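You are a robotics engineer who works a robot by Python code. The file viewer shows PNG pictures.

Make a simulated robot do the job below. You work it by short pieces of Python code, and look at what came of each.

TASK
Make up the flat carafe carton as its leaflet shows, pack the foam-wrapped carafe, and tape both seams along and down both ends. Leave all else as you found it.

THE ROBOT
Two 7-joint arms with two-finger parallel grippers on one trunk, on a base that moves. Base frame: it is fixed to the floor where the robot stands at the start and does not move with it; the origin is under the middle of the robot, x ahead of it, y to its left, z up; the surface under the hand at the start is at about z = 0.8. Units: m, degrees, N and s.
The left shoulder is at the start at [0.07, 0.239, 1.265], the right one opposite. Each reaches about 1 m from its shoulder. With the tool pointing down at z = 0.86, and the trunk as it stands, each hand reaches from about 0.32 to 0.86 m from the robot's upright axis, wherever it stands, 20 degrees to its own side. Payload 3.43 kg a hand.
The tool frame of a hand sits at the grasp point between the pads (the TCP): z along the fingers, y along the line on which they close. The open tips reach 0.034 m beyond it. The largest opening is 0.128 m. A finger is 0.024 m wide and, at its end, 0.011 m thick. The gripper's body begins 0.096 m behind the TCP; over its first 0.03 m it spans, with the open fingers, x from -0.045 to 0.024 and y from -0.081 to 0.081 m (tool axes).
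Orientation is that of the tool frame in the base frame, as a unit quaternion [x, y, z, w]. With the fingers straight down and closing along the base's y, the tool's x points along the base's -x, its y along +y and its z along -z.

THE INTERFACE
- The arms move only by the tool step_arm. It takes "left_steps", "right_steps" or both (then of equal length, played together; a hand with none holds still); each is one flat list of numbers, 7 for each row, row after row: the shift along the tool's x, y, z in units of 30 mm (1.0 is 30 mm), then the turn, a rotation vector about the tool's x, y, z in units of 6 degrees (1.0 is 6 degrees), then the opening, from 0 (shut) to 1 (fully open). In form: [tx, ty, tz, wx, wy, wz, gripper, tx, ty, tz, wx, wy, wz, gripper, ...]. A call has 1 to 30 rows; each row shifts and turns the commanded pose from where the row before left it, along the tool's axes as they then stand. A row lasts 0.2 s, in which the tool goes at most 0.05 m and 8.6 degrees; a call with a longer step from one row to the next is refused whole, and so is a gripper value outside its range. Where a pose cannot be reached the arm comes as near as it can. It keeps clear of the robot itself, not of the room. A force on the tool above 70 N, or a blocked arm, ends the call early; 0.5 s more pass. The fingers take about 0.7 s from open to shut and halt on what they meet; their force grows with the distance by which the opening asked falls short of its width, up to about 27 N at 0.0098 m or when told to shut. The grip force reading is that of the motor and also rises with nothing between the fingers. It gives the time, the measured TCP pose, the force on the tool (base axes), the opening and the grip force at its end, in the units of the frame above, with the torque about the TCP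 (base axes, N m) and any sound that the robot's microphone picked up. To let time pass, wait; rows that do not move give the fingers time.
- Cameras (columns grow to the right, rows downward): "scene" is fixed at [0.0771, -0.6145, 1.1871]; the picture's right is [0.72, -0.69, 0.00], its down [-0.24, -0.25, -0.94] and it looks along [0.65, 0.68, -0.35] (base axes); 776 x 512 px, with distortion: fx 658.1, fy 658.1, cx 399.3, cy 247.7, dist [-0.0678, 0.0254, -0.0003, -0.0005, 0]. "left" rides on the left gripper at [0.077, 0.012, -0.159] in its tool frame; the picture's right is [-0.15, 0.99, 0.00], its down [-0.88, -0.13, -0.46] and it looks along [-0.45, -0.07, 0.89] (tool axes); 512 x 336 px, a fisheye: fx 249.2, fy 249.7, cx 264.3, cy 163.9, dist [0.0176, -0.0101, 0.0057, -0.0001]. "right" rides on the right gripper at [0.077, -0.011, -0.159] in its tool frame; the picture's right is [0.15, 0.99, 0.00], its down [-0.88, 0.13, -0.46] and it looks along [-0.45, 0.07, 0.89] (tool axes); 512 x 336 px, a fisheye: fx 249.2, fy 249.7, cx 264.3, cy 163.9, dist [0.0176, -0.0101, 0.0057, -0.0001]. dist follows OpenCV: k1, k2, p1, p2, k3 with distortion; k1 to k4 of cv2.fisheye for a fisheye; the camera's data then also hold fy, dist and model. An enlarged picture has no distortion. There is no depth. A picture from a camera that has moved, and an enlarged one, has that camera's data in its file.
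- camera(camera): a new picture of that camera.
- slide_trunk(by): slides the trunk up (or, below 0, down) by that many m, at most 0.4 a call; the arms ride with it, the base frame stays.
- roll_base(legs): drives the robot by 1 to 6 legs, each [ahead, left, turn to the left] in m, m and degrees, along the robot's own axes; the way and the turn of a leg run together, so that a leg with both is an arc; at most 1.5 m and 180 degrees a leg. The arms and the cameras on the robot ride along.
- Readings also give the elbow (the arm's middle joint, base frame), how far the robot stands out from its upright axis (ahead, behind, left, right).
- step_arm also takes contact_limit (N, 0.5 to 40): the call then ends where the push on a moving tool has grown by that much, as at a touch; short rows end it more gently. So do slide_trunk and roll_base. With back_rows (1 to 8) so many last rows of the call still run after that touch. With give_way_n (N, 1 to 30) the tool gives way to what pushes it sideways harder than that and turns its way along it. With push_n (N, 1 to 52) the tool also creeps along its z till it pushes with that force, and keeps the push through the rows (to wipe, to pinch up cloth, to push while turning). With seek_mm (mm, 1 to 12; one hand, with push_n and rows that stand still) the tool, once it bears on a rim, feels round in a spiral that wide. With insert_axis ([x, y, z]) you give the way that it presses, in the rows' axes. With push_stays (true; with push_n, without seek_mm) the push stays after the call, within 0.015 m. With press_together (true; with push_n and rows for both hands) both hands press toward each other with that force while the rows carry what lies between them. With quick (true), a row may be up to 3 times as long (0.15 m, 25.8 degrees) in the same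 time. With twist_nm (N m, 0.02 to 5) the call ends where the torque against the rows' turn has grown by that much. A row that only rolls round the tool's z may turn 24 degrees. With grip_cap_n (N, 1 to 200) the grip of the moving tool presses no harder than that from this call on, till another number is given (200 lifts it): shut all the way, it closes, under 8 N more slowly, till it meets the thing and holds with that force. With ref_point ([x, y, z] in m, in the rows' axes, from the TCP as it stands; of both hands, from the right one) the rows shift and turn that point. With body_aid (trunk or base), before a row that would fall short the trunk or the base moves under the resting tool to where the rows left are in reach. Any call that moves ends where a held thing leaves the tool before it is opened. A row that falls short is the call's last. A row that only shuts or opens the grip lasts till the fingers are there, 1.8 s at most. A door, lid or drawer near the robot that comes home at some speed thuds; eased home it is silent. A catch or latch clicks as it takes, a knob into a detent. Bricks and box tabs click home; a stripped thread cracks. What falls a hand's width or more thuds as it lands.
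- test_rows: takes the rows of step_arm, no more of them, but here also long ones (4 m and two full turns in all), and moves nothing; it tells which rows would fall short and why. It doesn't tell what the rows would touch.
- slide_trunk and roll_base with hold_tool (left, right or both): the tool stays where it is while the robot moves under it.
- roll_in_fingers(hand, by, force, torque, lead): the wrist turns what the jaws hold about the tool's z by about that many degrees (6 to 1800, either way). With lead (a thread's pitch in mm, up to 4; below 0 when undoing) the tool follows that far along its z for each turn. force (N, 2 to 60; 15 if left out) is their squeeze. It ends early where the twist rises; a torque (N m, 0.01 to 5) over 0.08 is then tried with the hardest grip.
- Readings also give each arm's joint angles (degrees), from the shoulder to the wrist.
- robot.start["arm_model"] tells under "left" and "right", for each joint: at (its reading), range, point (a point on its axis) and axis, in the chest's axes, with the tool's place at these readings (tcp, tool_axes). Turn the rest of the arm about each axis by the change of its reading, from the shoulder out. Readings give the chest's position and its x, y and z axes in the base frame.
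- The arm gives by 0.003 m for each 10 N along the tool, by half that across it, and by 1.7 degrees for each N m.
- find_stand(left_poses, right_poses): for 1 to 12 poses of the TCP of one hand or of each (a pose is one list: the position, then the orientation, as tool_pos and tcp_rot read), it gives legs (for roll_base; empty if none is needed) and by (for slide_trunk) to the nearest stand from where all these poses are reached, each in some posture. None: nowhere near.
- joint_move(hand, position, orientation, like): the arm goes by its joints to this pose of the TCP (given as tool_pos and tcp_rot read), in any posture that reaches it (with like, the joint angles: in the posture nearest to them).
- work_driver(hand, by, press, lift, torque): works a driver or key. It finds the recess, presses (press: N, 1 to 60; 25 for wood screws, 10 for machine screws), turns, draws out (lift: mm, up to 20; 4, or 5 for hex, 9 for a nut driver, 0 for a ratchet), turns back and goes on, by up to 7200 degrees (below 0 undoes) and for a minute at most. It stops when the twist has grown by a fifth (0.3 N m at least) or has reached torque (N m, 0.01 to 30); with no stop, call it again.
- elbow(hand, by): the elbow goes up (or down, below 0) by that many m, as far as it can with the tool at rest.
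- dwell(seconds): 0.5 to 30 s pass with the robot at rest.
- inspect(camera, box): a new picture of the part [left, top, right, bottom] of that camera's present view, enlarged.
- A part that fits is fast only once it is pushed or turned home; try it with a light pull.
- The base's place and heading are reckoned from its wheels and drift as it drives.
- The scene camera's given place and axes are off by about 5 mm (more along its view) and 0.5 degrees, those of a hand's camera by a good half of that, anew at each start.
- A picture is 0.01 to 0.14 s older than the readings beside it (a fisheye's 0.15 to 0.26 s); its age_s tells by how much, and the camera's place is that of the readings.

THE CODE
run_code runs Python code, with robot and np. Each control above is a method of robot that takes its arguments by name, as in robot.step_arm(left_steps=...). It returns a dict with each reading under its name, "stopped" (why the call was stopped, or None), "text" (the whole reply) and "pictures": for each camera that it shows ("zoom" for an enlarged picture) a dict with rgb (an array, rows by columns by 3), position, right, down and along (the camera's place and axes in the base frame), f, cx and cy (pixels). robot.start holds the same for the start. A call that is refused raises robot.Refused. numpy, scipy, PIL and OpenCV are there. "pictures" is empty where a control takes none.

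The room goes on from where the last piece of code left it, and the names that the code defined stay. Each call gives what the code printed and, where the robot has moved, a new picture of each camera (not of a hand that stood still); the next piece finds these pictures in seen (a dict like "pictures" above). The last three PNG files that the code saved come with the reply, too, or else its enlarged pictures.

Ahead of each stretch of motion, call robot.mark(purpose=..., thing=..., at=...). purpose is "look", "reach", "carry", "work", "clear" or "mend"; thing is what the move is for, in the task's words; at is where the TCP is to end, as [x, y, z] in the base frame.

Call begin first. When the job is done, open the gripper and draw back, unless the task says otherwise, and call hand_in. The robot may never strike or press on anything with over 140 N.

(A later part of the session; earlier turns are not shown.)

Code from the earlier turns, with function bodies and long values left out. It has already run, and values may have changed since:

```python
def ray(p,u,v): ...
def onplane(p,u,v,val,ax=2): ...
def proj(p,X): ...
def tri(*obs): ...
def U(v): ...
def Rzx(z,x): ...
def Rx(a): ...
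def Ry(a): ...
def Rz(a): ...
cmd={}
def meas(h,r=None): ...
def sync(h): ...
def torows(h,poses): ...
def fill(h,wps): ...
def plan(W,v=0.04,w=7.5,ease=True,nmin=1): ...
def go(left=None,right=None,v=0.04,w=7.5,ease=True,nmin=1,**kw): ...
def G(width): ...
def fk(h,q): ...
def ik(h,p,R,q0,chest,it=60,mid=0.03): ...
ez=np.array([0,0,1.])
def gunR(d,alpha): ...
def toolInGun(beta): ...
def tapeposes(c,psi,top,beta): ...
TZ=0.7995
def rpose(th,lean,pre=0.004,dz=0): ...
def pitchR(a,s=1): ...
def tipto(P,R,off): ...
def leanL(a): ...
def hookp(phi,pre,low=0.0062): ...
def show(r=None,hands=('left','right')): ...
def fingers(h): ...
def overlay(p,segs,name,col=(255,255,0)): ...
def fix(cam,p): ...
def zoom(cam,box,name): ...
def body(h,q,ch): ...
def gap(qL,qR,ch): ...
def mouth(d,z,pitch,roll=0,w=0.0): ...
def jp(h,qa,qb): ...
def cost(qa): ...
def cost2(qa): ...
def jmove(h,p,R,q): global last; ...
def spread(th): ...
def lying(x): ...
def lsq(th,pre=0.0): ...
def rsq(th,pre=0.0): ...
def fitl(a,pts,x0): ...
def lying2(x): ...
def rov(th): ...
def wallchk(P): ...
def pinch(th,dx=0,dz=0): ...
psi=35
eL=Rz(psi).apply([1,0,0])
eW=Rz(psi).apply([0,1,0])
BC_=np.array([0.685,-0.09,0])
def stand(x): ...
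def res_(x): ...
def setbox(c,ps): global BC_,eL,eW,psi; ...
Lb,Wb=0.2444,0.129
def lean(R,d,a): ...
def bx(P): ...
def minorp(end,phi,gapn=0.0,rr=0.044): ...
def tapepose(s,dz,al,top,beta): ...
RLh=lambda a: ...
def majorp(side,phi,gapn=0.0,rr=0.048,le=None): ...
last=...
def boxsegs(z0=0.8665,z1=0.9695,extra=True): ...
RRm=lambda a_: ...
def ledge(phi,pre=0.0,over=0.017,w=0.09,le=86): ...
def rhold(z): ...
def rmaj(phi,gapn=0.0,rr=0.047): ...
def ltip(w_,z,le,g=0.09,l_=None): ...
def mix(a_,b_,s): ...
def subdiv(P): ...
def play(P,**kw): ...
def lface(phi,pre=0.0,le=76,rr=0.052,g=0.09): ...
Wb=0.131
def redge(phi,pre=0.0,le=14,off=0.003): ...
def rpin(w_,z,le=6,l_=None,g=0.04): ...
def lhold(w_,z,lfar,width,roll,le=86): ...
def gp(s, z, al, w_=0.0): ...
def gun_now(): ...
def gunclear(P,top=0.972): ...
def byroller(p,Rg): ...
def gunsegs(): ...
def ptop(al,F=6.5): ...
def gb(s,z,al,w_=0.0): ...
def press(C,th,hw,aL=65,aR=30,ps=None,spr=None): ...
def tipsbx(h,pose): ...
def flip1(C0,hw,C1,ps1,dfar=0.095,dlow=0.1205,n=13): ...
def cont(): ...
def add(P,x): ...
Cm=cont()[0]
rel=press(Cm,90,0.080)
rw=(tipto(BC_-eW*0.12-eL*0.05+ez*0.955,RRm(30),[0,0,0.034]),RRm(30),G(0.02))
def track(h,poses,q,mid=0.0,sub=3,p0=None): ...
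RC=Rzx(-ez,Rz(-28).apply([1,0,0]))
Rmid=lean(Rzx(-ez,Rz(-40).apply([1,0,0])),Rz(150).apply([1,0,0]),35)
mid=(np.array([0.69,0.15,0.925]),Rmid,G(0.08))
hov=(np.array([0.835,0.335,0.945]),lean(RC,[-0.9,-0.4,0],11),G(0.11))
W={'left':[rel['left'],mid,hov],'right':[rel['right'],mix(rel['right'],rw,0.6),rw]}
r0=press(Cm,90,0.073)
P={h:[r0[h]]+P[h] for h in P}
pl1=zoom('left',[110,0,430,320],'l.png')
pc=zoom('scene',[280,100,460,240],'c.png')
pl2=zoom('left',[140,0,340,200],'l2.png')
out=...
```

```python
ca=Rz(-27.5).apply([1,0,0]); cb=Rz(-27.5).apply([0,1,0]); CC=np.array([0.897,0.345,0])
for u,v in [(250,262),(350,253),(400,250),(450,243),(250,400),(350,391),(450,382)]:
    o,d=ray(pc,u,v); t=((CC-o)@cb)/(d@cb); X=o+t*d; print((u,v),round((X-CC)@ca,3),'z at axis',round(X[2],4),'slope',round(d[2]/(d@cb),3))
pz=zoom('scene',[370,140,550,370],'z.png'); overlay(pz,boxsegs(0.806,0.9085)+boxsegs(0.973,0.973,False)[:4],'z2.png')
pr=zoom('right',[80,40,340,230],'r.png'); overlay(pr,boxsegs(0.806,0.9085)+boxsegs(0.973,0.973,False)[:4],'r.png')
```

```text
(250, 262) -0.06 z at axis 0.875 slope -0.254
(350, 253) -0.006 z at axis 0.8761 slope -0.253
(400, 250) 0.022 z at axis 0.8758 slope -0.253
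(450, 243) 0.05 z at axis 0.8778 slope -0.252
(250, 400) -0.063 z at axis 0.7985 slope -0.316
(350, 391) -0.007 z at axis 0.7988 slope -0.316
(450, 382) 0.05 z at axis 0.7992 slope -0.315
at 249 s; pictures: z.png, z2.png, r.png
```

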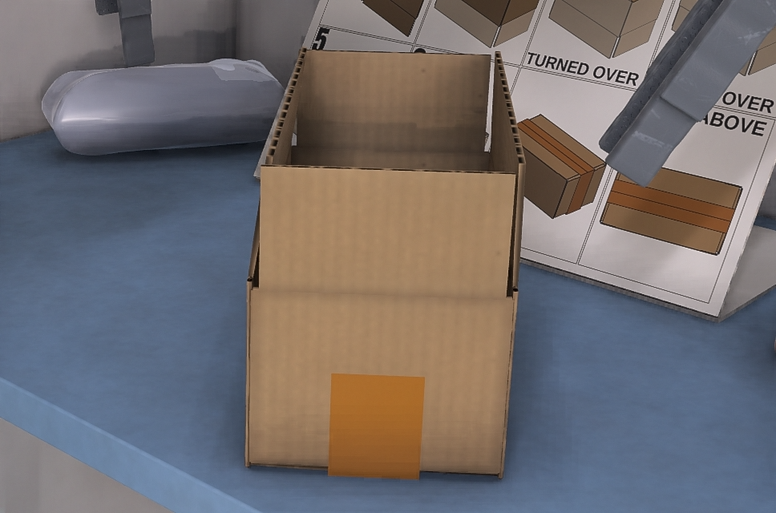

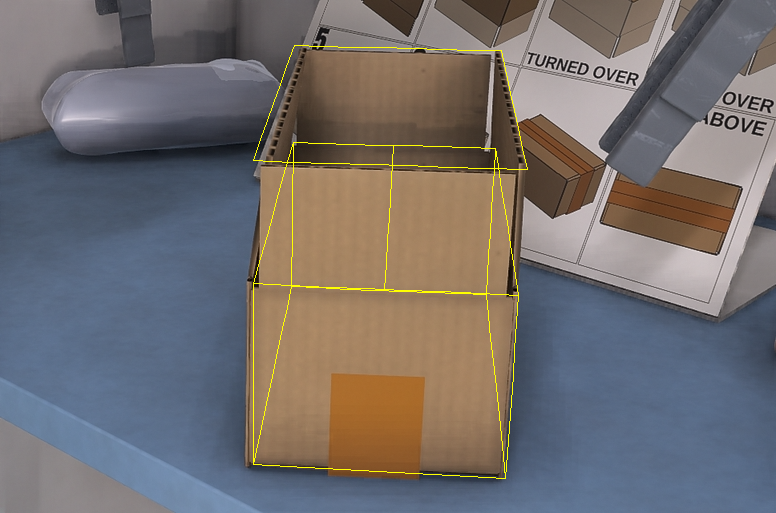

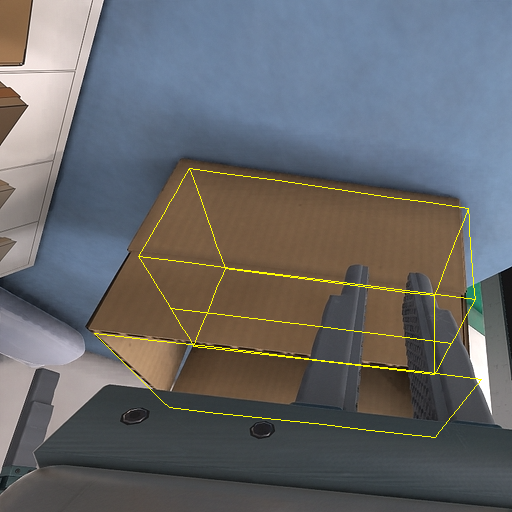

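```python
setbox(BC_+eL*0.0045+eW*0.0007,39.8)
print(tri((pl1,299,0),(pc,582,215)), [onplane(pl1,301,2,z).round(3) for z in (0.88,0.9,0.92,0.94)])
RC=Rzx(-ez,ca); GC=CC+ez*0.865
def RCh(hd,le=0,d=(-1,0,0)): return lean(Rzx(-ez,Rz(hd).apply([1,0,0])),d,le)
cpts=np.array([[x,0.041*np.cos(t),0.028+0.039*np.sin(t)] for x in np.linspace(-0.111,0.111,9) for t in np.linspace(0,6.283,8,endpoint=False)])
def cclear(x):
    H=x[0]+x[1].apply(cpts); D=H-BC_
    dl=np.maximum.reduce([0.885+0.33*(H[:,2]-0.8)-H[:,0],H[:,1]-0.23,H[:,2]-1.1]).min()
    db=np.maximum.reduce([abs(D@eL)-Lb/2,abs(D@eW)-Wb/2,H[:,2]-0.973]).min()
    return np.round([dl,0.457-H[:,1].max(),db,H[:,2].min()-TZ],3)
Wg=[(GC+[-0.006,0,0.055],RC,G(0.11)),(GC,RC,G(0.11))]
Pg=plan({'left':Wg},v=0.025)
T=track('left',Pg['left'],last['left_joint angles'],0,p0=cmd['left'])
for q,e,el in T: print(q.round(0),round(e,3),el.round(2))
r=play(Pg,test=True)
sv=cmd['left']; cmd['left']=(GC,RC,0.0)
Wc=[(GC+[-0.008,0,0.035],RCh(-27,3),0),(np.array([0.765,0.325,0.915]),RCh(-28,16),0),(np.array([0.655,0.17,0.965]),RCh(-70,20,(-1,0.2,0)),0),(np.array([0.64,0.05,1.055]),RCh(-112,16,(-1,0.6,0)),0),(BC_+ez*1.05,RCh(psi-180),0)]
Pc=plan({'left':Wc},v=0.035,w=7); cmd['left']=sv
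for x,(q,e,el) in zip(Pc['left'],track('left',Pc['left'],T[-1][0],0,p0=(GC,RC,0))): print(q.round(0),round(e,3),el.round(2),cclear(x))
r=play({'left':Pg['left']+Pc['left']},test=True)
```

```text
(array([0.9388, 0.226 , 0.9079]), [0.0046, 0.0046]) [array([0.942, 0.223, 0.88 ]), array([0.936, 0.227, 0.9  ]), array([0.93 , 0.232, 0.92 ]), array([0.923, 0.236, 0.94 ])]
[  32.   13.    7.   77.    5. -102.  141.] 0.0 [0.49 0.26 1.09]
[  37.   13.    6.   67.    5. -100.  141.] 0.0 [0.52 0.26 1.11]
[ 43.  13.   6.  55.   5. -97. 140.] 0.0 [0.55 0.26 1.14]
[ 46.  13.   5.  46.   5. -94. 139.] 0.0 [0.56 0.26 1.16]
[ 47.  13.   5.  41.   5. -90. 139.] 0.0 [0.57 0.26 1.17]
[ 49.  13.   5.  35.   5. -85. 139.] 0.0 [0.57 0.26 1.17]
[ 49.  13.   5.  32.   5. -82. 139.] 0.0 [0.58 0.26 1.18]
every row is in reach
[ 46.  13.   5.  40.   5. -87. 139.] 0.0 [0.56 0.26 1.16] [0.028 0.025 0.243 0.013]
[ 42.  13.   7.  53.   6. -92. 140.] 0.0 [0.54 0.26 1.13] [0.028 0.025 0.237 0.029]
[ 34.  13.   8.  67.   8. -96. 140.] 0.0 [0.5  0.26 1.1 ] [0.025 0.027 0.226 0.029]
[ 26.  13.  10.  81.   9. -98. 140.] 0.0 [0.45 0.26 1.06] [0.019 0.033 0.213 0.026]
[ 19.  12.  12.  92.  10. -99. 141.] 0.0 [0.41 0.26 1.04] [0.037 0.04  0.191 0.024]
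[  14.   12.   12.  100.   12. -100.  138.] 0.0 [0.38 0.25 1.03] [0.05  0.045 0.172 0.027]
[  11.   12.   10.  106.   14. -101.  135.] 0.0 [0.35 0.26 1.02] [0.075 0.057 0.142 0.035]
[   7.   12.    8.  112.   15. -103.  132.] 0.0 [0.33 0.26 1.01] [0.106 0.077 0.104 0.043]
[   5.   12.    4.  117.   15. -104.  130.] 0.0 [0.31 0.25 1.01] [0.136 0.103 0.073 0.053]
[   3.   12.    1.  122.   15. -106.  128.] 0.0 [0.3  0.25 1.01] [0.164 0.131 0.058 0.064]
[   3.   12.   -4.  125.   15. -107.  125.] 0.0 [0.3  0.25 1.01] [0.187 0.158 0.043 0.076]
[   4.   12.   -7.  127.   15. -109.  123.] 0.0 [0.3  0.25 1.01] [0.207 0.182 0.026 0.09 ]
[   6.   13.  -10.  129.   17. -113.  120.] 0.0 [0.32 0.25 1.01] [0.228 0.203 0.015 0.109]
[   9.   14.  -14.  131.   19. -115.  119.] 0.009 [0.34 0.26 1.01] [0.247 0.224 0.008 0.131]
[  14.   19.  -21.  132.   26. -115.  124.] 0.019 [0.37 0.29 1.03] [0.245 0.242 0.017 0.153]
[  21.   24.  -30.  133.   34. -115.  129.] 0.012 [0.41 0.32 1.06] [0.242 0.259 0.015 0.171]
[  26.   26.  -37.  133.   38. -115.  130.] 0.005 [0.44 0.33 1.08] [0.236 0.28  0.022 0.184]
[  31.   25.  -43.  131.   42. -115.  129.] 0.003 [0.47 0.32 1.09] [0.228 0.305 0.02  0.187]
[  37.   23.  -49.  126.   45. -115.  129.] 0.003 [0.5  0.31 1.11] [0.217 0.333 0.017 0.188]
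[  42.   20.  -54.  121.   49. -115.  126.] 0.002 [0.53 0.28 1.13] [0.202 0.366 0.015 0.188]
[  46.   15.  -58.  114.   51. -115.  122.] 0.001 [0.56 0.25 1.14] [0.185 0.402 0.013 0.187]
[  49.   11.  -60.  107.   52. -115.  118.] 0.0 [0.57 0.22 1.16] [0.17  0.435 0.011 0.185]
[  50.    9.  -61.  103.   53. -115.  115.] 0.0 [0.58 0.2  1.16] [0.162 0.451 0.01  0.184]
every row is in reach
at 249 s; pictures: scene
```

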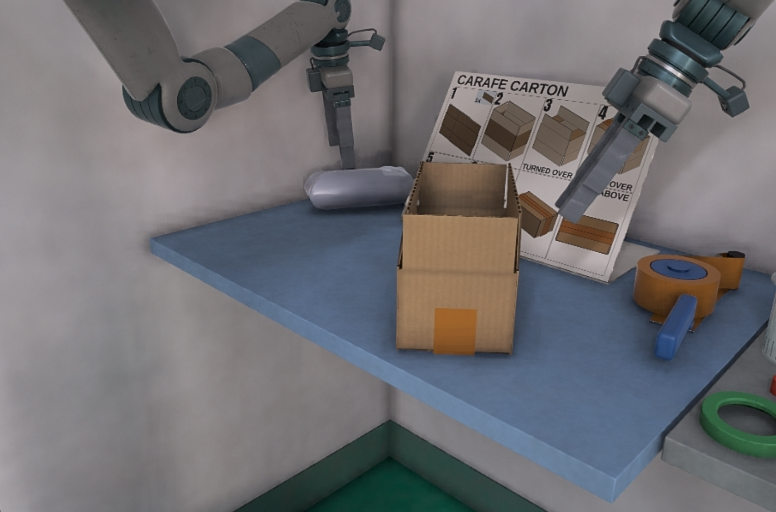

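```python
robot.mark(purpose='reach',thing='foam-wrapped carafe',at=list(map(float,GC)))
r=play(Pg)
pl3=zoom('left',[130,0,400,230],'l.png')
segs=[(CC+ca*s0+cb*b0+ez*0.837,CC+ca*s1+cb*b1+ez*0.837) for s0,b0,s1,b1 in [(-.11,.04,.11,.04),(-.11,-.04,.11,-.04),(.11,.04,.11,-.04)]]
overlay(pl3,segs+fingers('left'),'l.png')
pc=zoom('scene',[280,110,460,240],'c.png')
```

```text
t 251.6 {} 
  left [0.8993 0.3426 0.8632] err mm [ 2.3 -2.4 -1.8] rot [ 0.1 -0.1 -0. ] F [0.1, -0.2, 0.9] M [0.01, 0.01, 0.01] w 0.1087 0.2 
     q [47.1, 12.9, 6.3, 37.2, 4.2, -85.1, 138.6] elb [0.5698, 0.2593, 1.1634]
  right [ 0.7294 -0.2382  0.9861] err mm [-0.4 -1.1  1.7] rot [ 0.   0.4 -0.5] F [-1.4, 1.1, 0.5] M [-0.02, 0.01, 0.02] w 0.0207 0.1 
     q [89.2, 32.5, -127.1, 86.7, -49.8, 51.5, 79.7] elb [0.6171, -0.526, 1.3998]
at 252 s; pictures: scene, left, l.png, c.png
```

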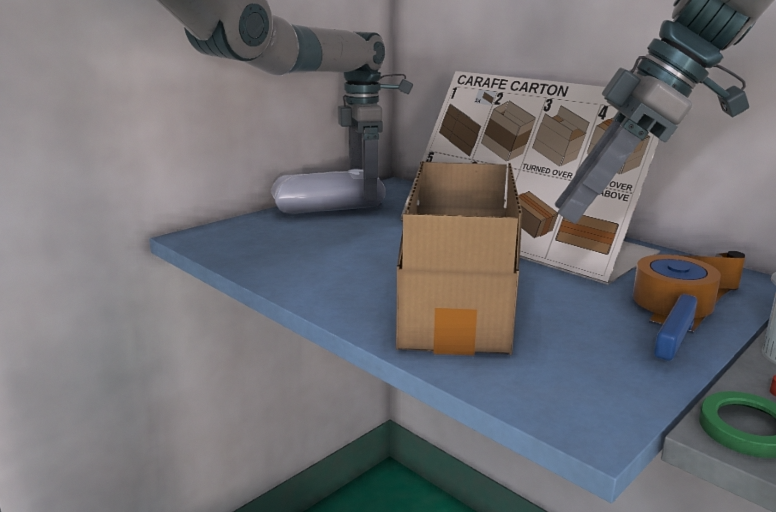

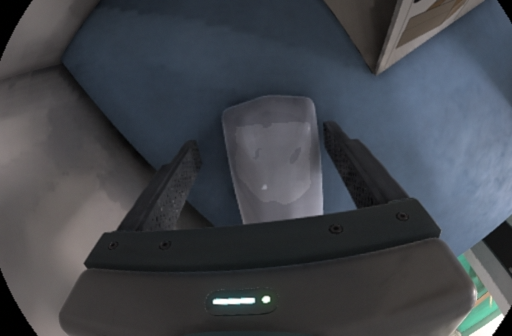

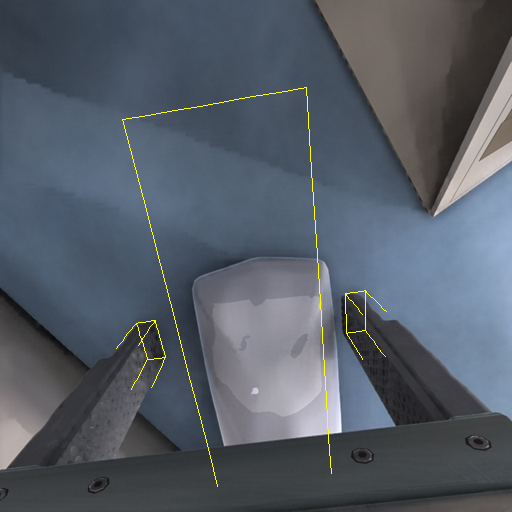

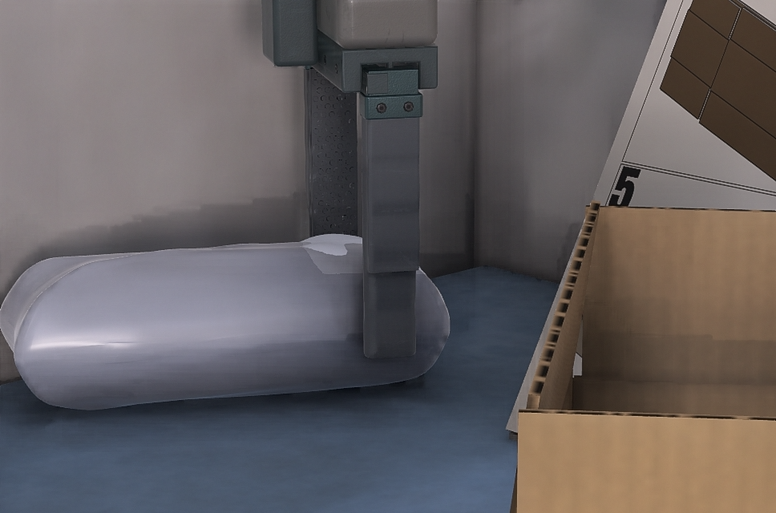

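```python
print(last['text'][:1500])
pl3=zoom('left',[190,70,350,240],'l.png')
pc2=zoom('scene',[250,130,410,240],'c.png')
pr2=zoom('right',[0,120,140,260],'r.png')
```

```text
time_s: 251.6
left_tool_pos: [0.8993, 0.3426, 0.8632]
left_tcp_rot: [0.971, -0.238, 0.001, -0.001]
left_force: [0.1, -0.2, 0.9]
left_wrist_torque: [0.01, 0.01, 0.01]
left_grip_width: 0.1087
left_gripper_force: 0.2
left_joint angles: [47.1, 12.9, 6.3, 37.2, 4.2, -85.1, 138.6]
left_elbow: [0.5698, 0.2593, 1.1634]
right_tool_pos: [0.7294, -0.2382, 0.9861]
right_tcp_rot: [0.873, -0.412, -0.237, -0.109]
right_force: [-1.4, 1.1, 0.5]
right_wrist_torque: [-0.02, 0.01, 0.02]
right_grip_width: 0.0207
right_gripper_force: 0.1
right_joint angles: [89.2, 32.5, -127.1, 86.7, -49.8, 51.5, 79.7]
right_elbow: [0.6171, -0.526, 1.3998]
left joints allow a turn about the tool's z of: [320.0, -40.0]
trunk travel left (down, up): [-0.902, 0.038]
robot x, y, heading: [0.1734, -0.0792, -0.1]
stands out: [0.812, 0.299, 0.491, 0.536]
chest position: [0.1778, -0.0784, 1.422]
chest axes: [[1.0, -0.0024, -0.0048], [0.0024, 1.0, 0.0], [0.0048, 0.0, 1.0]]
at 252 s; pictures: l.png, c.png, r.png
```

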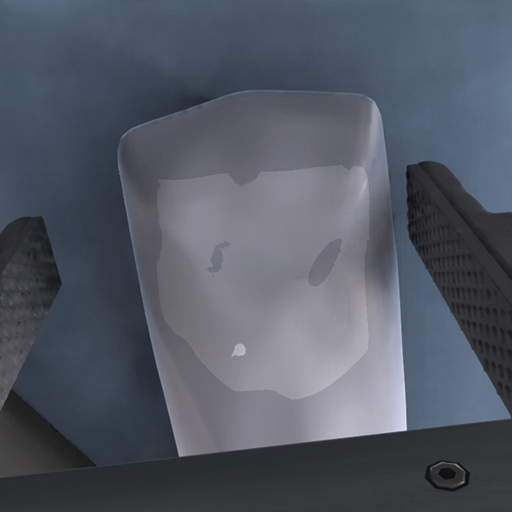

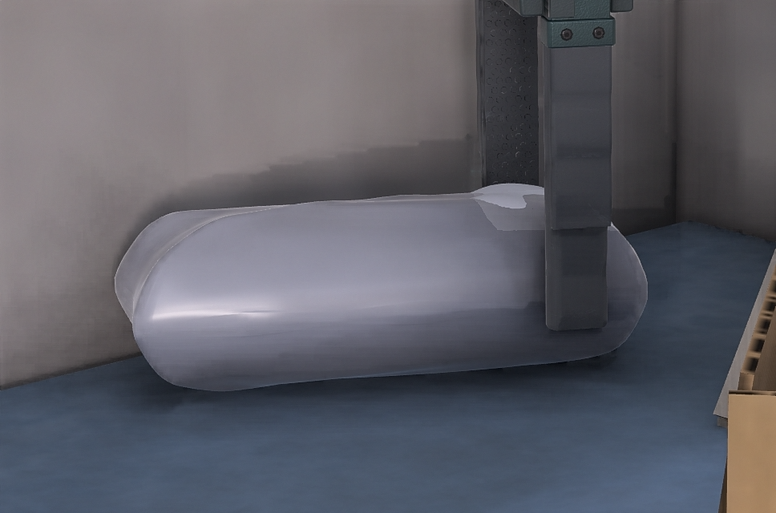

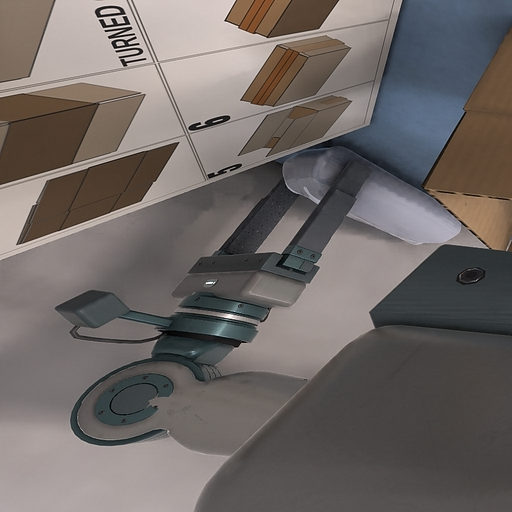

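```python
N=np.array([onplane(pc2,133,328,0.8365),onplane(pc2,115,283,0.8365),onplane(pl3,120,142,0.838),onplane(pl3,376,100,0.838),onplane(pl3,240,91,0.838)])
O=np.array([[0.7849,0.3667,0.838],[0.8176,0.427,0.838],onplane(pl2,162,62,0.838),onplane(pl2,307,27,0.838),onplane(pl2,228,25,0.838)])
print((N-O).round(4))
for u,v in [(128,230),(150,340),(178,455),(390,200),(401,320),(407,428)]:
    X=onplane(pl3,u,v,0.84); print(round((X-CC)@ca,4),round((X-CC)@cb,4))
```

```text
[[-0.0609  0.0278 -0.0015]
 [-0.0617  0.0286 -0.0015]
 [-0.064   0.0216  0.    ]
 [-0.0618  0.0228  0.    ]
 [-0.0625  0.0222  0.    ]]
0.0106 0.028
-0.026 0.0291
-0.0715 0.0288
0.0087 -0.0458
-0.0302 -0.0474
-0.0716 -0.0478
at 252 s; pictures: none, as the robot has not moved
```

```python
CC=CC+np.array([-0.063,0.0228,0])
RC2=lean(RC,-cb,3)
GC=tipto(CC+ez*0.837-cb*0.001,RC2,[0,0,0.028])
robot.mark(purpose='mend',thing='foam-wrapped carafe',at=list(map(float,GC)))
r=go(left=[(GC,RC2,G(0.108))],v=0.025)
pl3=zoom('left',[130,0,400,230],'l.png')
segs=[(CC+ca*s0+cb*b0+ez*0.837,CC+ca*s1+cb*b1+ez*0.837) for s0,b0,s1,b1 in [(-.11,.04,.11,.04),(-.11,-.04,.11,-.04),(.11,.04,.11,-.04),(-.11,.04,-.11,-.04)]]
overlay(pl3,segs+fingers('left'),'l.png')
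pc2=zoom('scene',[250,130,410,240],'c.png'); overlay(pc2,segs+fingers('left'),'c.png')
```

```text
t 253.1 {} 
  left [0.8326 0.3637 0.8642] err mm [-0.3 -1.9 -0.8] rot [-0.1 -0.2  0.1] F [0.7, 0.7, -0.8] M [-0.02, 0.03, -0.01] w 0.1087 0.0 
     q [32.5, 14.7, 7.3, 63.2, 6.2, -95.3, 139.4] elb [0.4917, 0.2746, 1.0911]
  right [ 0.7292 -0.238   0.9862] err mm [-0.6 -0.9  1.8] rot [ 0.   0.4 -0.5] F [-0.2, -0.7, -0.1] M [0.01, 0.02, 0.02] w 0.0207 0.1 
     q [89.1, 32.5, -127.1, 86.6, -49.7, 51.5, 79.7] elb [0.6166, -0.5268, 1.3981]
at 253 s; pictures: scene, left, l.png, c.png
```

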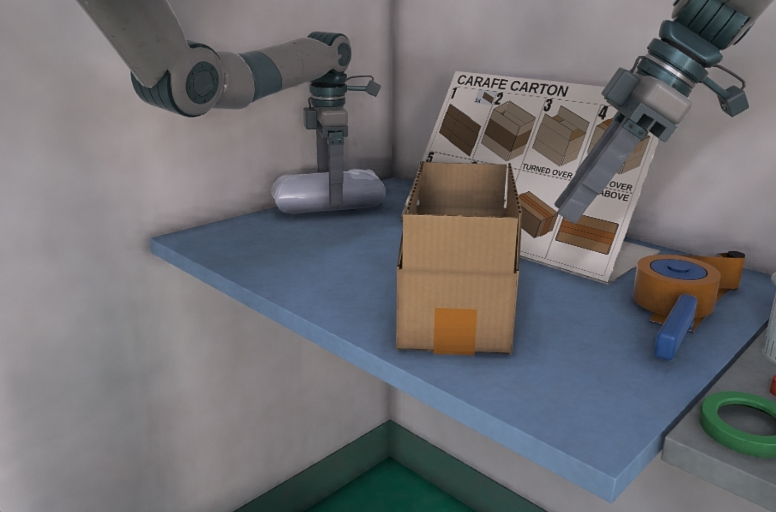

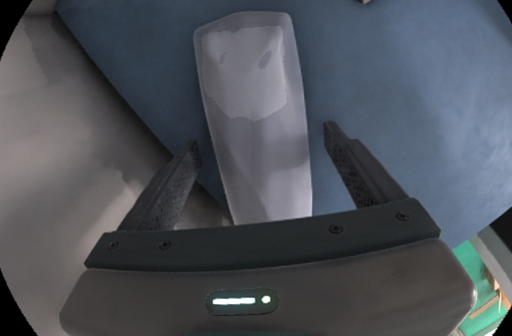

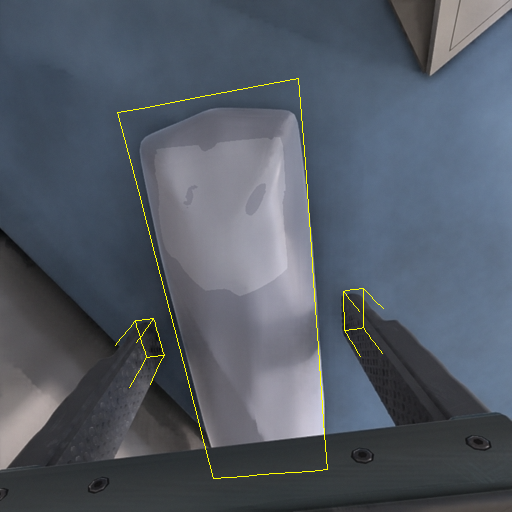

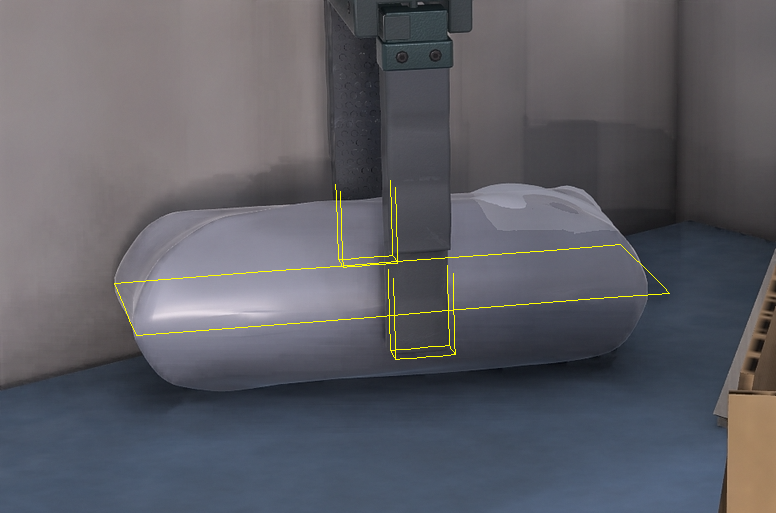

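```python
robot.mark(purpose='reach',thing='foam-wrapped carafe',at=list(map(float,GC)))
r=play({'left':[(GC,RC2,G(0.06))]})
gm=meas('left')
if 0.07<last['left_grip_width']<0.085:
    robot.mark(purpose='carry',thing='foam-wrapped carafe',at=list(map(float,BC_+ez*0.878)))
    r=go(left=[(GC+[-0.003,-0.003,0.018],lean(RC,-cb,2),None),(GC+[-0.02,-0.015,0.04],RCh(-27.5,5),None)],v=0.02)
pl3=zoom('left',[130,0,400,230],'l.png')
```

```text
t 253.8 {'left_mean force': [-0.44, 0.48, 0.0], 'right_mean force': [-0.04, -0.18, 0.09]} 
  left [0.8329 0.3637 0.864 ] err mm [ 0.  -1.9 -1. ] rot [-0.2 -0.  -0. ] F [-1.2, 0.1, 1.0] M [-0.02, -0.01, 0.0] w 0.0801 27.5 
     q [32.7, 14.7, 7.3, 63.0, 6.2, -95.3, 139.3] elb [0.4954, 0.2726, 1.0896]
  right [ 0.7293 -0.2379  0.9862] err mm [-0.5 -0.8  1.8] rot [ 0.   0.3 -0.3] F [-0.3, 1.0, 0.7] M [0.02, -0.01, 0.01] w 0.0207 0.0 
     q [89.2, 32.5, -127.1, 86.6, -49.7, 51.5, 79.7] elb [0.6166, -0.5268, 1.3981]
t 255.1 {} 
  left [0.8123 0.3481 0.9052] err mm [-0.6 -2.5  0.2] rot [-0.1  0.3  0.1] F [-0.3, 0.3, -3.5] M [-0.02, 0.0, 0.03] w 0.0801 27.3 
     q [28.0, 13.8, 10.4, 77.9, 8.6, -103.2, 139.6] elb [0.4633, 0.2684, 1.0711]
  right [ 0.7297 -0.2379  0.986 ] err mm [-0.1 -0.8  1.6] rot [ 0.   0.4 -0.5] F [-0.4, -0.7, 0.1] M [0.0, -0.01, 0.01] w 0.0207 0.0 
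     q [89.2, 32.5, -127.1, 86.6, -49.7, 51.6, 79.7] elb [0.6166, -0.5268, 1.3981]
at 255 s; pictures: scene, left, l.png
```

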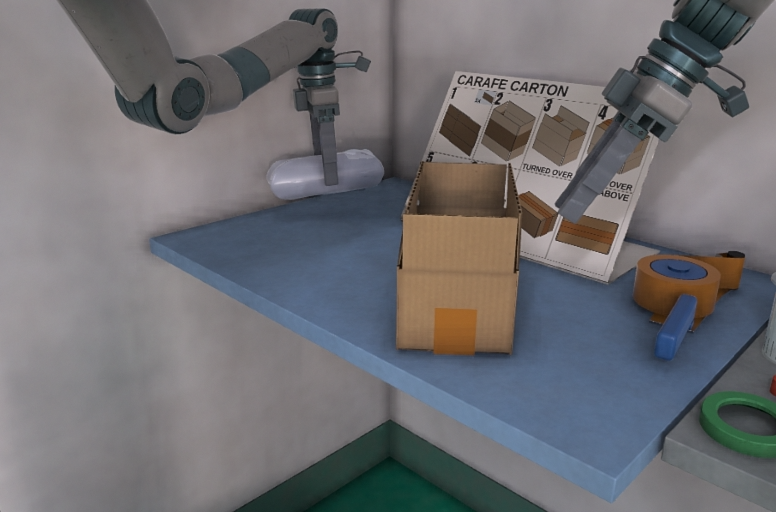

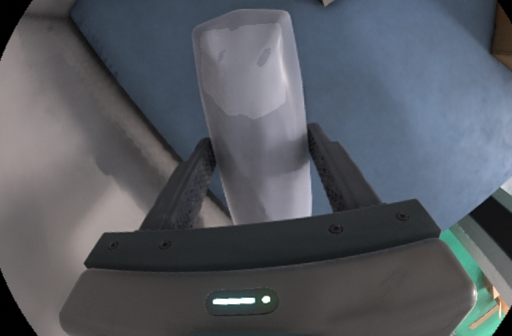

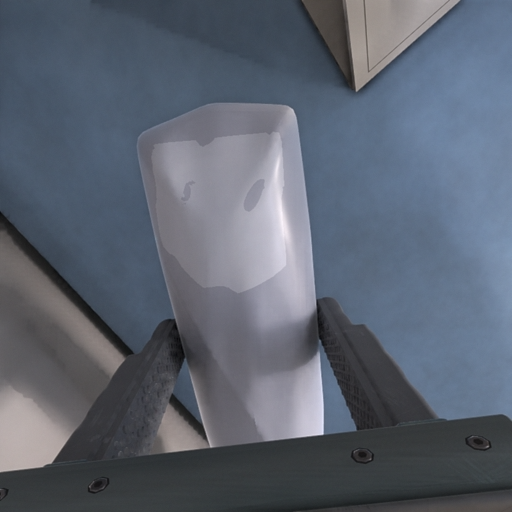

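```python
TC=BC_-eL*0.006-eW*0.002; RCI=RCh(psi-180)
Wc=[(np.array([0.72,0.275,0.935]),RCh(-40,17),None),(np.array([0.645,0.175,0.985]),RCh(-75,22,(-1,0.2,0)),None),(np.array([0.635,0.06,1.062]),RCh(-112,16,(-1,0.6,0)),None),(TC+ez*1.054,RCI,None)]
Pc=plan({'left':Wc},v=0.032,w=6.5)
cl=[]
for x,(q,e,el) in zip(Pc['left'],track('left',Pc['left'],last['left_joint angles'],0,p0=cmd['left'])): cl.append(np.r_[cclear(x),el[1],e])
cl=np.array(cl); print(cl.min(0),cl.max(0),len(cl))
r=play(Pc,test=True)
if 'every row is in reach' in r['text'] and cl[:,:3].min()>0.01 and cl[:,4].max()<0.36:
    r=play(Pc)
    pl3=zoom('left',[120,0,420,240],'l.png'); overlay(pl3,boxsegs(0.9085,0.973,False),'l.png')
    pz=zoom('scene',[340,20,580,300],'z.png')
```

```text
[0.032  0.025  0.014  0.031  0.1981 0.    ] [0.255  0.456  0.205  0.195  0.3422 0.0175] 22
every row is in reach
t 260.5 {} 
  left [ 0.6793 -0.1044  1.0523] err mm [-0.4 -2.5 -1.7] rot [ 0.2  0.1 -0. ] F [-0.2, -0.6, -3.1] M [-0.01, 0.0, -0.01] w 0.0801 26.5 
     q [63.6, 13.0, -78.1, 104.9, 66.0, -101.3, 126.7] elb [0.6255, 0.2285, 1.2359]
  right [ 0.73   -0.239   0.9846] err mm [ 0.2 -1.9  0.2] rot [ 0.1  0.3 -0.4] F [0.1, -0.3, 0.4] M [0.02, -0.03, 0.02] w 0.0207 0.0 
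     q [89.2, 32.5, -127.1, 86.7, -49.8, 51.5, 79.7] elb [0.6138, -0.5299, 1.3975]
at 261 s; pictures: scene, left, l.png, z.png
```

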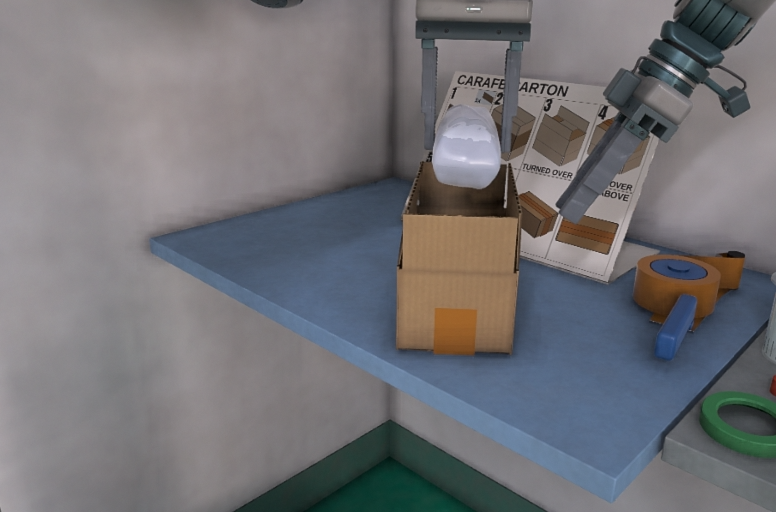

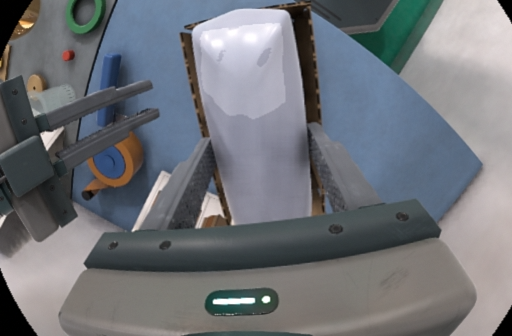

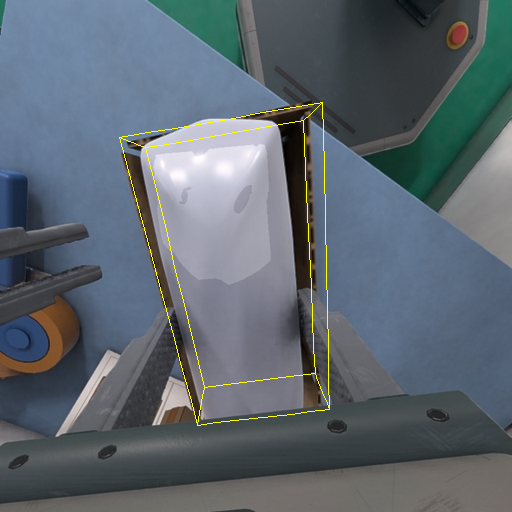

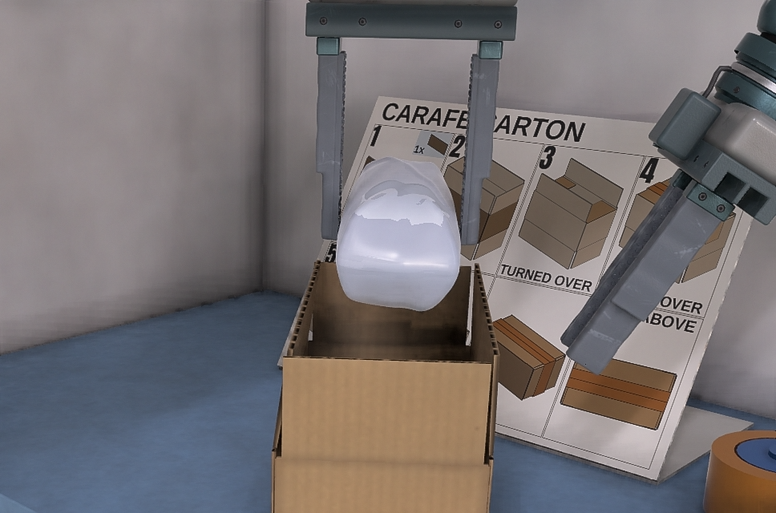

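```python
def sw(X): return np.round([(X-BC_)@eL,(X-BC_)@eW,X[2]],4)
pl4=zoom('left',[165,0,335,120],'l.png')
for u,v in [(290,356),(319,263),(494,362),(472,266)]: print(sw(onplane(pz,u,v,0.973)))
def ons(p,u,v,s):
    o,d=ray(p,u,v); return o+d*((BC_+eL*s-o)@eL)/(d@eL)
for u,v in [(318,60),(316,170),(322,235),(499,65),(489,178),(481,242)]: print('f',sw(ons(pz,u,v,-0.02)))
print(sw(meas('left')[0]))
```

```text
[-0.1323  0.0562  0.973 ]
[0.1039 0.0576 0.973 ]
[-0.1303 -0.0623  0.973 ]
[ 0.1073 -0.0594  0.973 ]
f [-0.02    0.0506  1.1321]
f [-0.02    0.051   1.0637]
f [-0.02    0.0465  1.0213]
f [-0.02   -0.0616  1.1301]
f [-0.02   -0.0598  1.0607]
f [-0.02   -0.0573  1.0192]
[-0.0079 -0.0036  1.0523]
at 261 s; pictures: l.png
```

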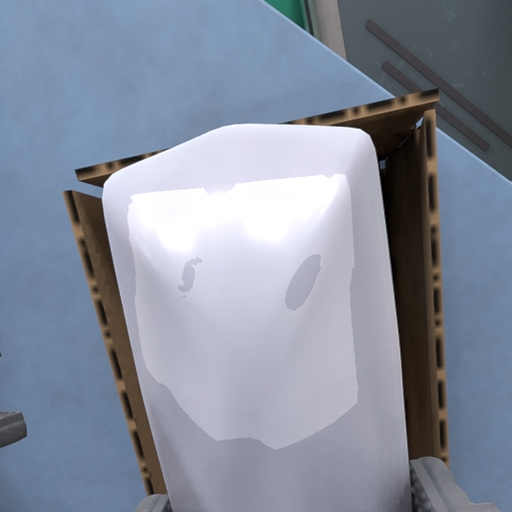

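```python
for u,v in [(73,192),(150,480),(424,112),(438,450),(82,181),(432,102)]: print(sw(onplane(pl4,u,v,0.973)))
TC=TC+eW*0.002+eL*0.001
r=go(left=[(TC+ez*1.035,RCI,None),(TC+ez*0.975,RCI,None)],v=0.022)
pz=zoom('scene',[380,120,550,240],'z.png')
pl4=zoom('left',[160,0,360,180],'l.png'); print(sw(meas('left')[0]))
```

```text
[-0.1133 -0.0641  0.973 ]
[-0.0105 -0.0644  0.973 ]
[-0.1187  0.054   0.973 ]
[-0.0059  0.0536  0.973 ]
[-0.1159 -0.0602  0.973 ]
[-0.1209  0.0566  0.973 ]
t 262.0 {} 
  left [ 0.6814 -0.101   0.9728] err mm [ 2.2 -1.2 -2.2] rot [ 0.3  0.1 -0. ] F [0.6, 0.1, -3.6] M [0.01, 0.0, 0.04] w 0.0801 27.2 
     q [57.8, 13.4, -81.7, 99.7, 59.1, -95.1, 122.5] elb [0.6037, 0.2325, 1.1968]
  right [ 0.73   -0.2389  0.9846] err mm [ 0.2 -1.8  0.2] rot [ 0.1  0.3 -0.4] F [-0.3, -0.4, -0.9] M [0.01, -0.01, -0.03] w 0.0207 0.1 
     q [89.2, 32.5, -127.1, 86.7, -49.8, 51.5, 79.7] elb [0.6138, -0.5299, 1.3975]
[-0.0041 -0.0024  0.9728]
at 262 s; pictures: scene, left, z.png, l.png
```

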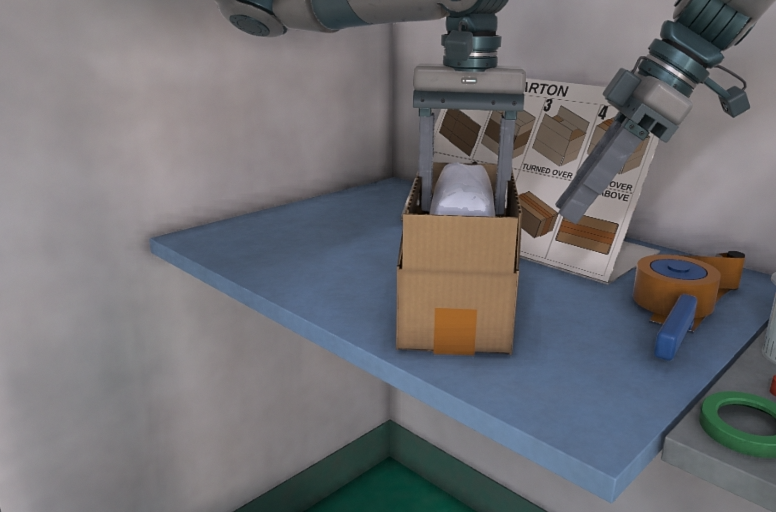

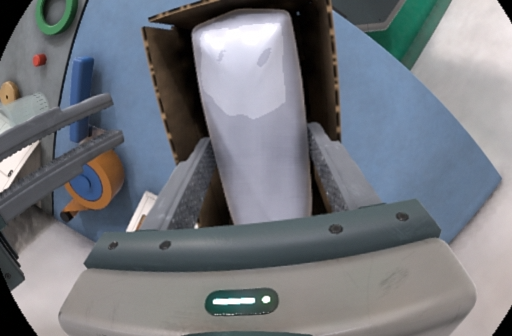

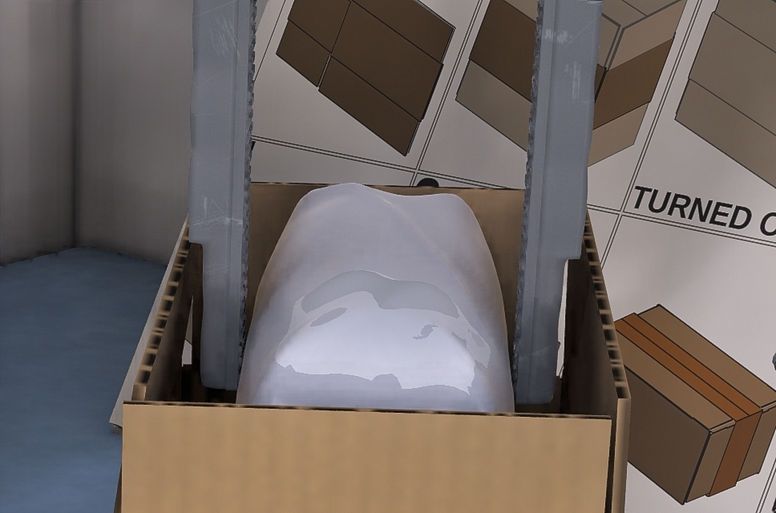

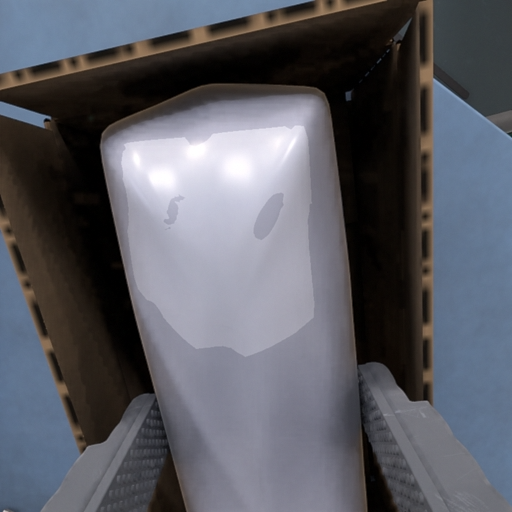

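```python
TC=TC-eW*0.0008
r=go(left=[(TC+ez*0.892,RCI,None)],v=0.02)
if not r['stopped'] and last['left_force'][2]<-1.5:
    r=play({'left':[(TC+ez*z,RCI,cmd['left'][2]) for z in (0.888,0.884,0.881,0.879,0.877,0.875,0.873,0.871)]},contact_limit=2.5)
pz=zoom('scene',[370,130,560,370],'z.png')
pr=zoom('right',[80,60,360,230],'r.png')
```

```text
t 263.6 {} 
  left [ 0.6819 -0.1038  0.8906] err mm [ 2.2 -3.4 -1.4] rot [ 0.2  0.1 -0. ] F [-0.3, 0.2, -3.6] M [-0.01, 0.03, 0.0] w 0.0801 27.0 
     q [52.9, 12.2, -85.5, 91.1, 53.6, -87.1, 118.3] elb [0.5859, 0.2186, 1.1676]
  right [ 0.73   -0.239   0.9846] err mm [ 0.2 -1.9  0.2] rot [ 0.1  0.3 -0.4] F [-0.1, 0.1, -0.5] M [-0.01, 0.04, 0.0] w 0.0207 0.0 
     q [89.2, 32.5, -127.1, 86.7, -49.8, 51.5, 79.7] elb [0.6138, -0.5299, 1.3975]
t 265.4 {'stopped in row 6 (left hand)': "the force on the tool changed by as much as was asked; the commanded pose now lies on the row's line, as far along as the tool got"} stopped in row 6 (left hand): the force on the tool changed by as much as was asked; the c
  left [ 0.6805 -0.1039  0.8771] err mm [ 0.8 -3.5  6.1] rot [-0.1  0.1 -0. ] F [0.2, -0.9, -2.2] M [-0.02, -0.03, -0.01] w 0.0801 27.2 
     q [51.8, 12.1, -85.7, 89.7, 52.6, -85.7, 117.5] elb [0.5777, 0.2162, 1.1598]
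  right [ 0.73   -0.2391  0.9844] err mm [ 0.2 -2.  -0. ] rot [ 0.1  0.3 -0.4] F [0.5, 0.2, -0.5] M [-0.01, 0.0, 0.03] w 0.0207 0.1 
     q [89.1, 32.5, -127.1, 86.6, -49.8, 51.5, 79.7] elb [0.6169, -0.5254, 1.3958]
at 265 s; pictures: scene, left, z.png, r.png
```

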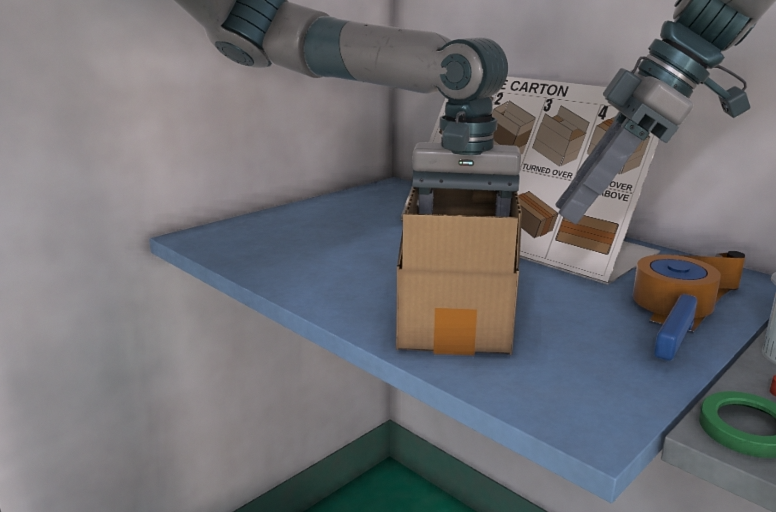

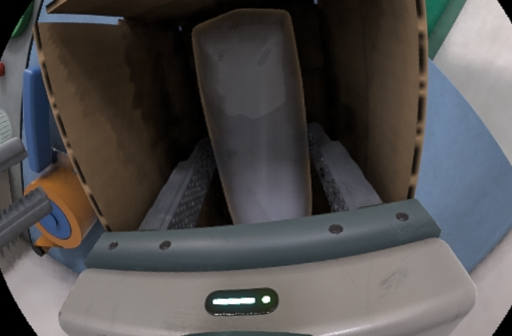

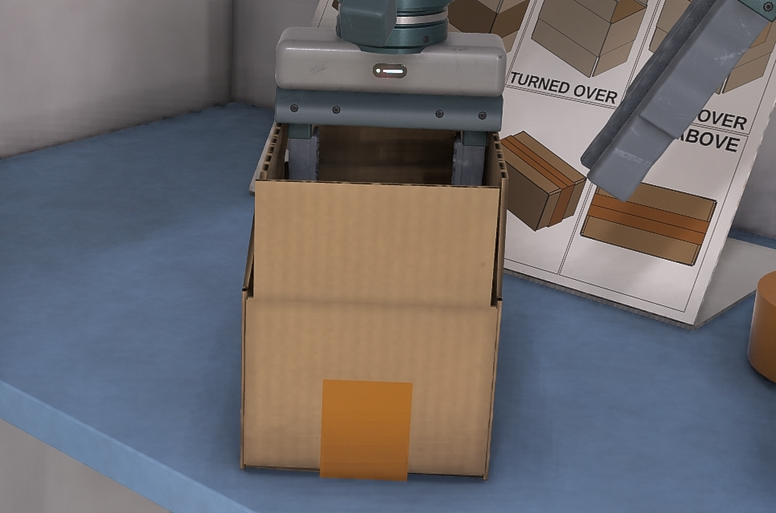

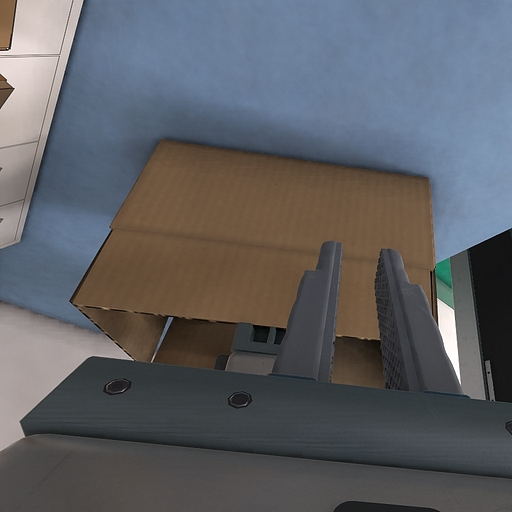

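```python
p0=meas('left')[0]; print(sw(p0))
robot.mark(purpose='clear',thing='foam-wrapped carafe',at=list(map(float,TC+ez*1.02)))
r=play({'left':[(cmd['left'][0],cmd['left'][1],G(0.089))]})
TC2=TC+eW*0.002
r=go(left=[(TC2+ez*0.925,RCI,G(0.089)),(TC2+ez*1.02,RCI,G(0.04))],v=0.025)
pl4=zoom('left',[130,0,400,240],'l.png'); overlay(pl4,boxsegs(0.9085,0.973,False),'l.png')
pz=zoom('scene',[370,130,560,370],'z.png'); overlay(pz,boxsegs(0.806,0.9085,False)[:8],'z.png')
```

```text
[-0.0066 -0.004   0.8771]
t 266.3 {'left_mean force': [0.42, -0.66, 0.18], 'right_mean force': [0.13, 0.01, -0.18]} 
  left [ 0.6805 -0.1036  0.8773] err mm [0.  0.3 0.2] rot [ 0.1  0.  -0. ] F [1.2, -0.7, -0.3] M [0.03, -0.02, -0.04] w 0.0891 0.0 
     q [51.8, 12.0, -85.6, 89.6, 52.6, -85.8, 117.4] elb [0.5772, 0.2186, 1.16]
  right [ 0.7298 -0.239   0.9846] err mm [-0.2  0.1  0.2] rot [0. 0. 0.] F [-0.1, 0.6, -1.2] M [-0.01, 0.02, 0.02] w 0.0207 0.0 
     q [89.1, 32.5, -127.1, 86.6, -49.8, 51.5, 79.7] elb [0.6169, -0.5254, 1.3958]
t 268.4 {} 
  left [ 0.678  -0.0976  1.0209] err mm [-0.4  1.2  0.9] rot [0.2 0.1 0.2] F [1.5, -0.4, -0.2] M [-0.01, 0.02, 0.01] w 0.0393 0.0 
     q [60.5, 13.9, -78.9, 104.1, 62.6, -99.7, 125.0] elb [0.6162, 0.2331, 1.2195]
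  right [ 0.7299 -0.2389  0.9846] err mm [-0.1  0.2  0.2] rot [0. 0. 0.] F [-0.8, -0.5, -0.1] M [0.0, 0.01, -0.03] w 0.0207 0.0 
     q [89.2, 32.5, -127.1, 86.7, -49.8, 51.5, 79.7] elb [0.6169, -0.5254, 1.3958]
at 268 s; pictures: scene, left, l.png, z.png
```

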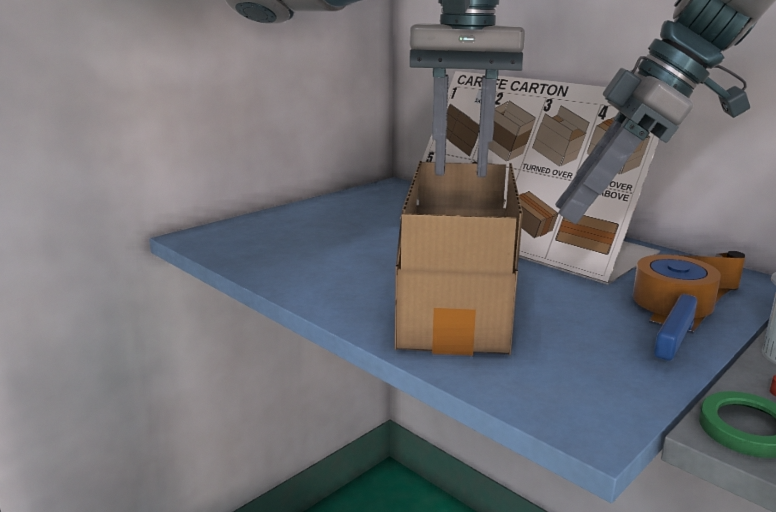

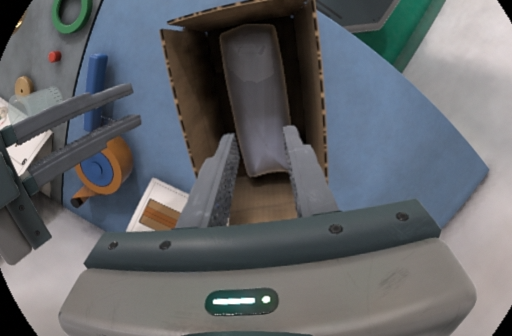

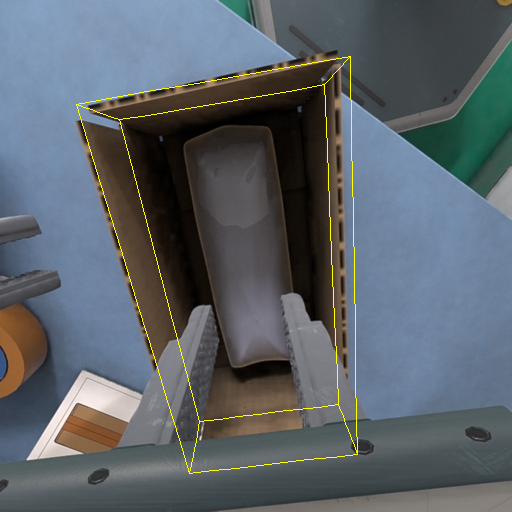

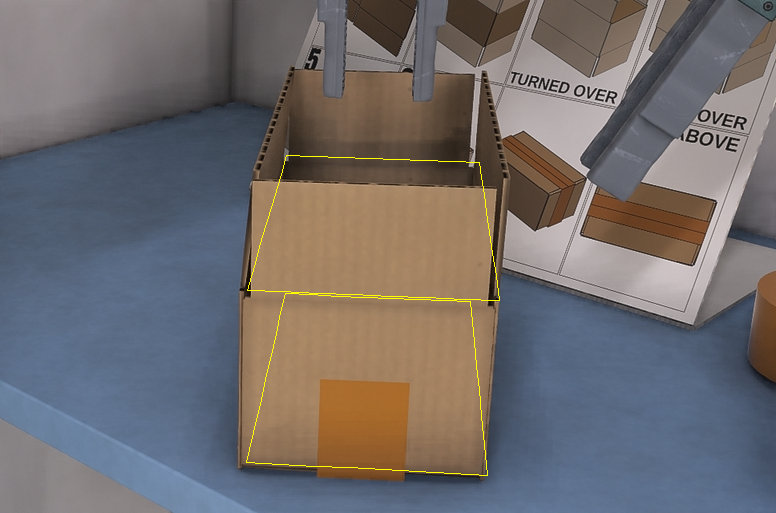

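```python
a=zoom('left',[280,0,340,50],'l.png')
b=zoom('scene',[390,195,450,235],'z.png')
c=zoom('scene',[400,150,460,190],'z2.png')
```

```text
at 268 s; pictures: l.png, z.png, z2.png
```

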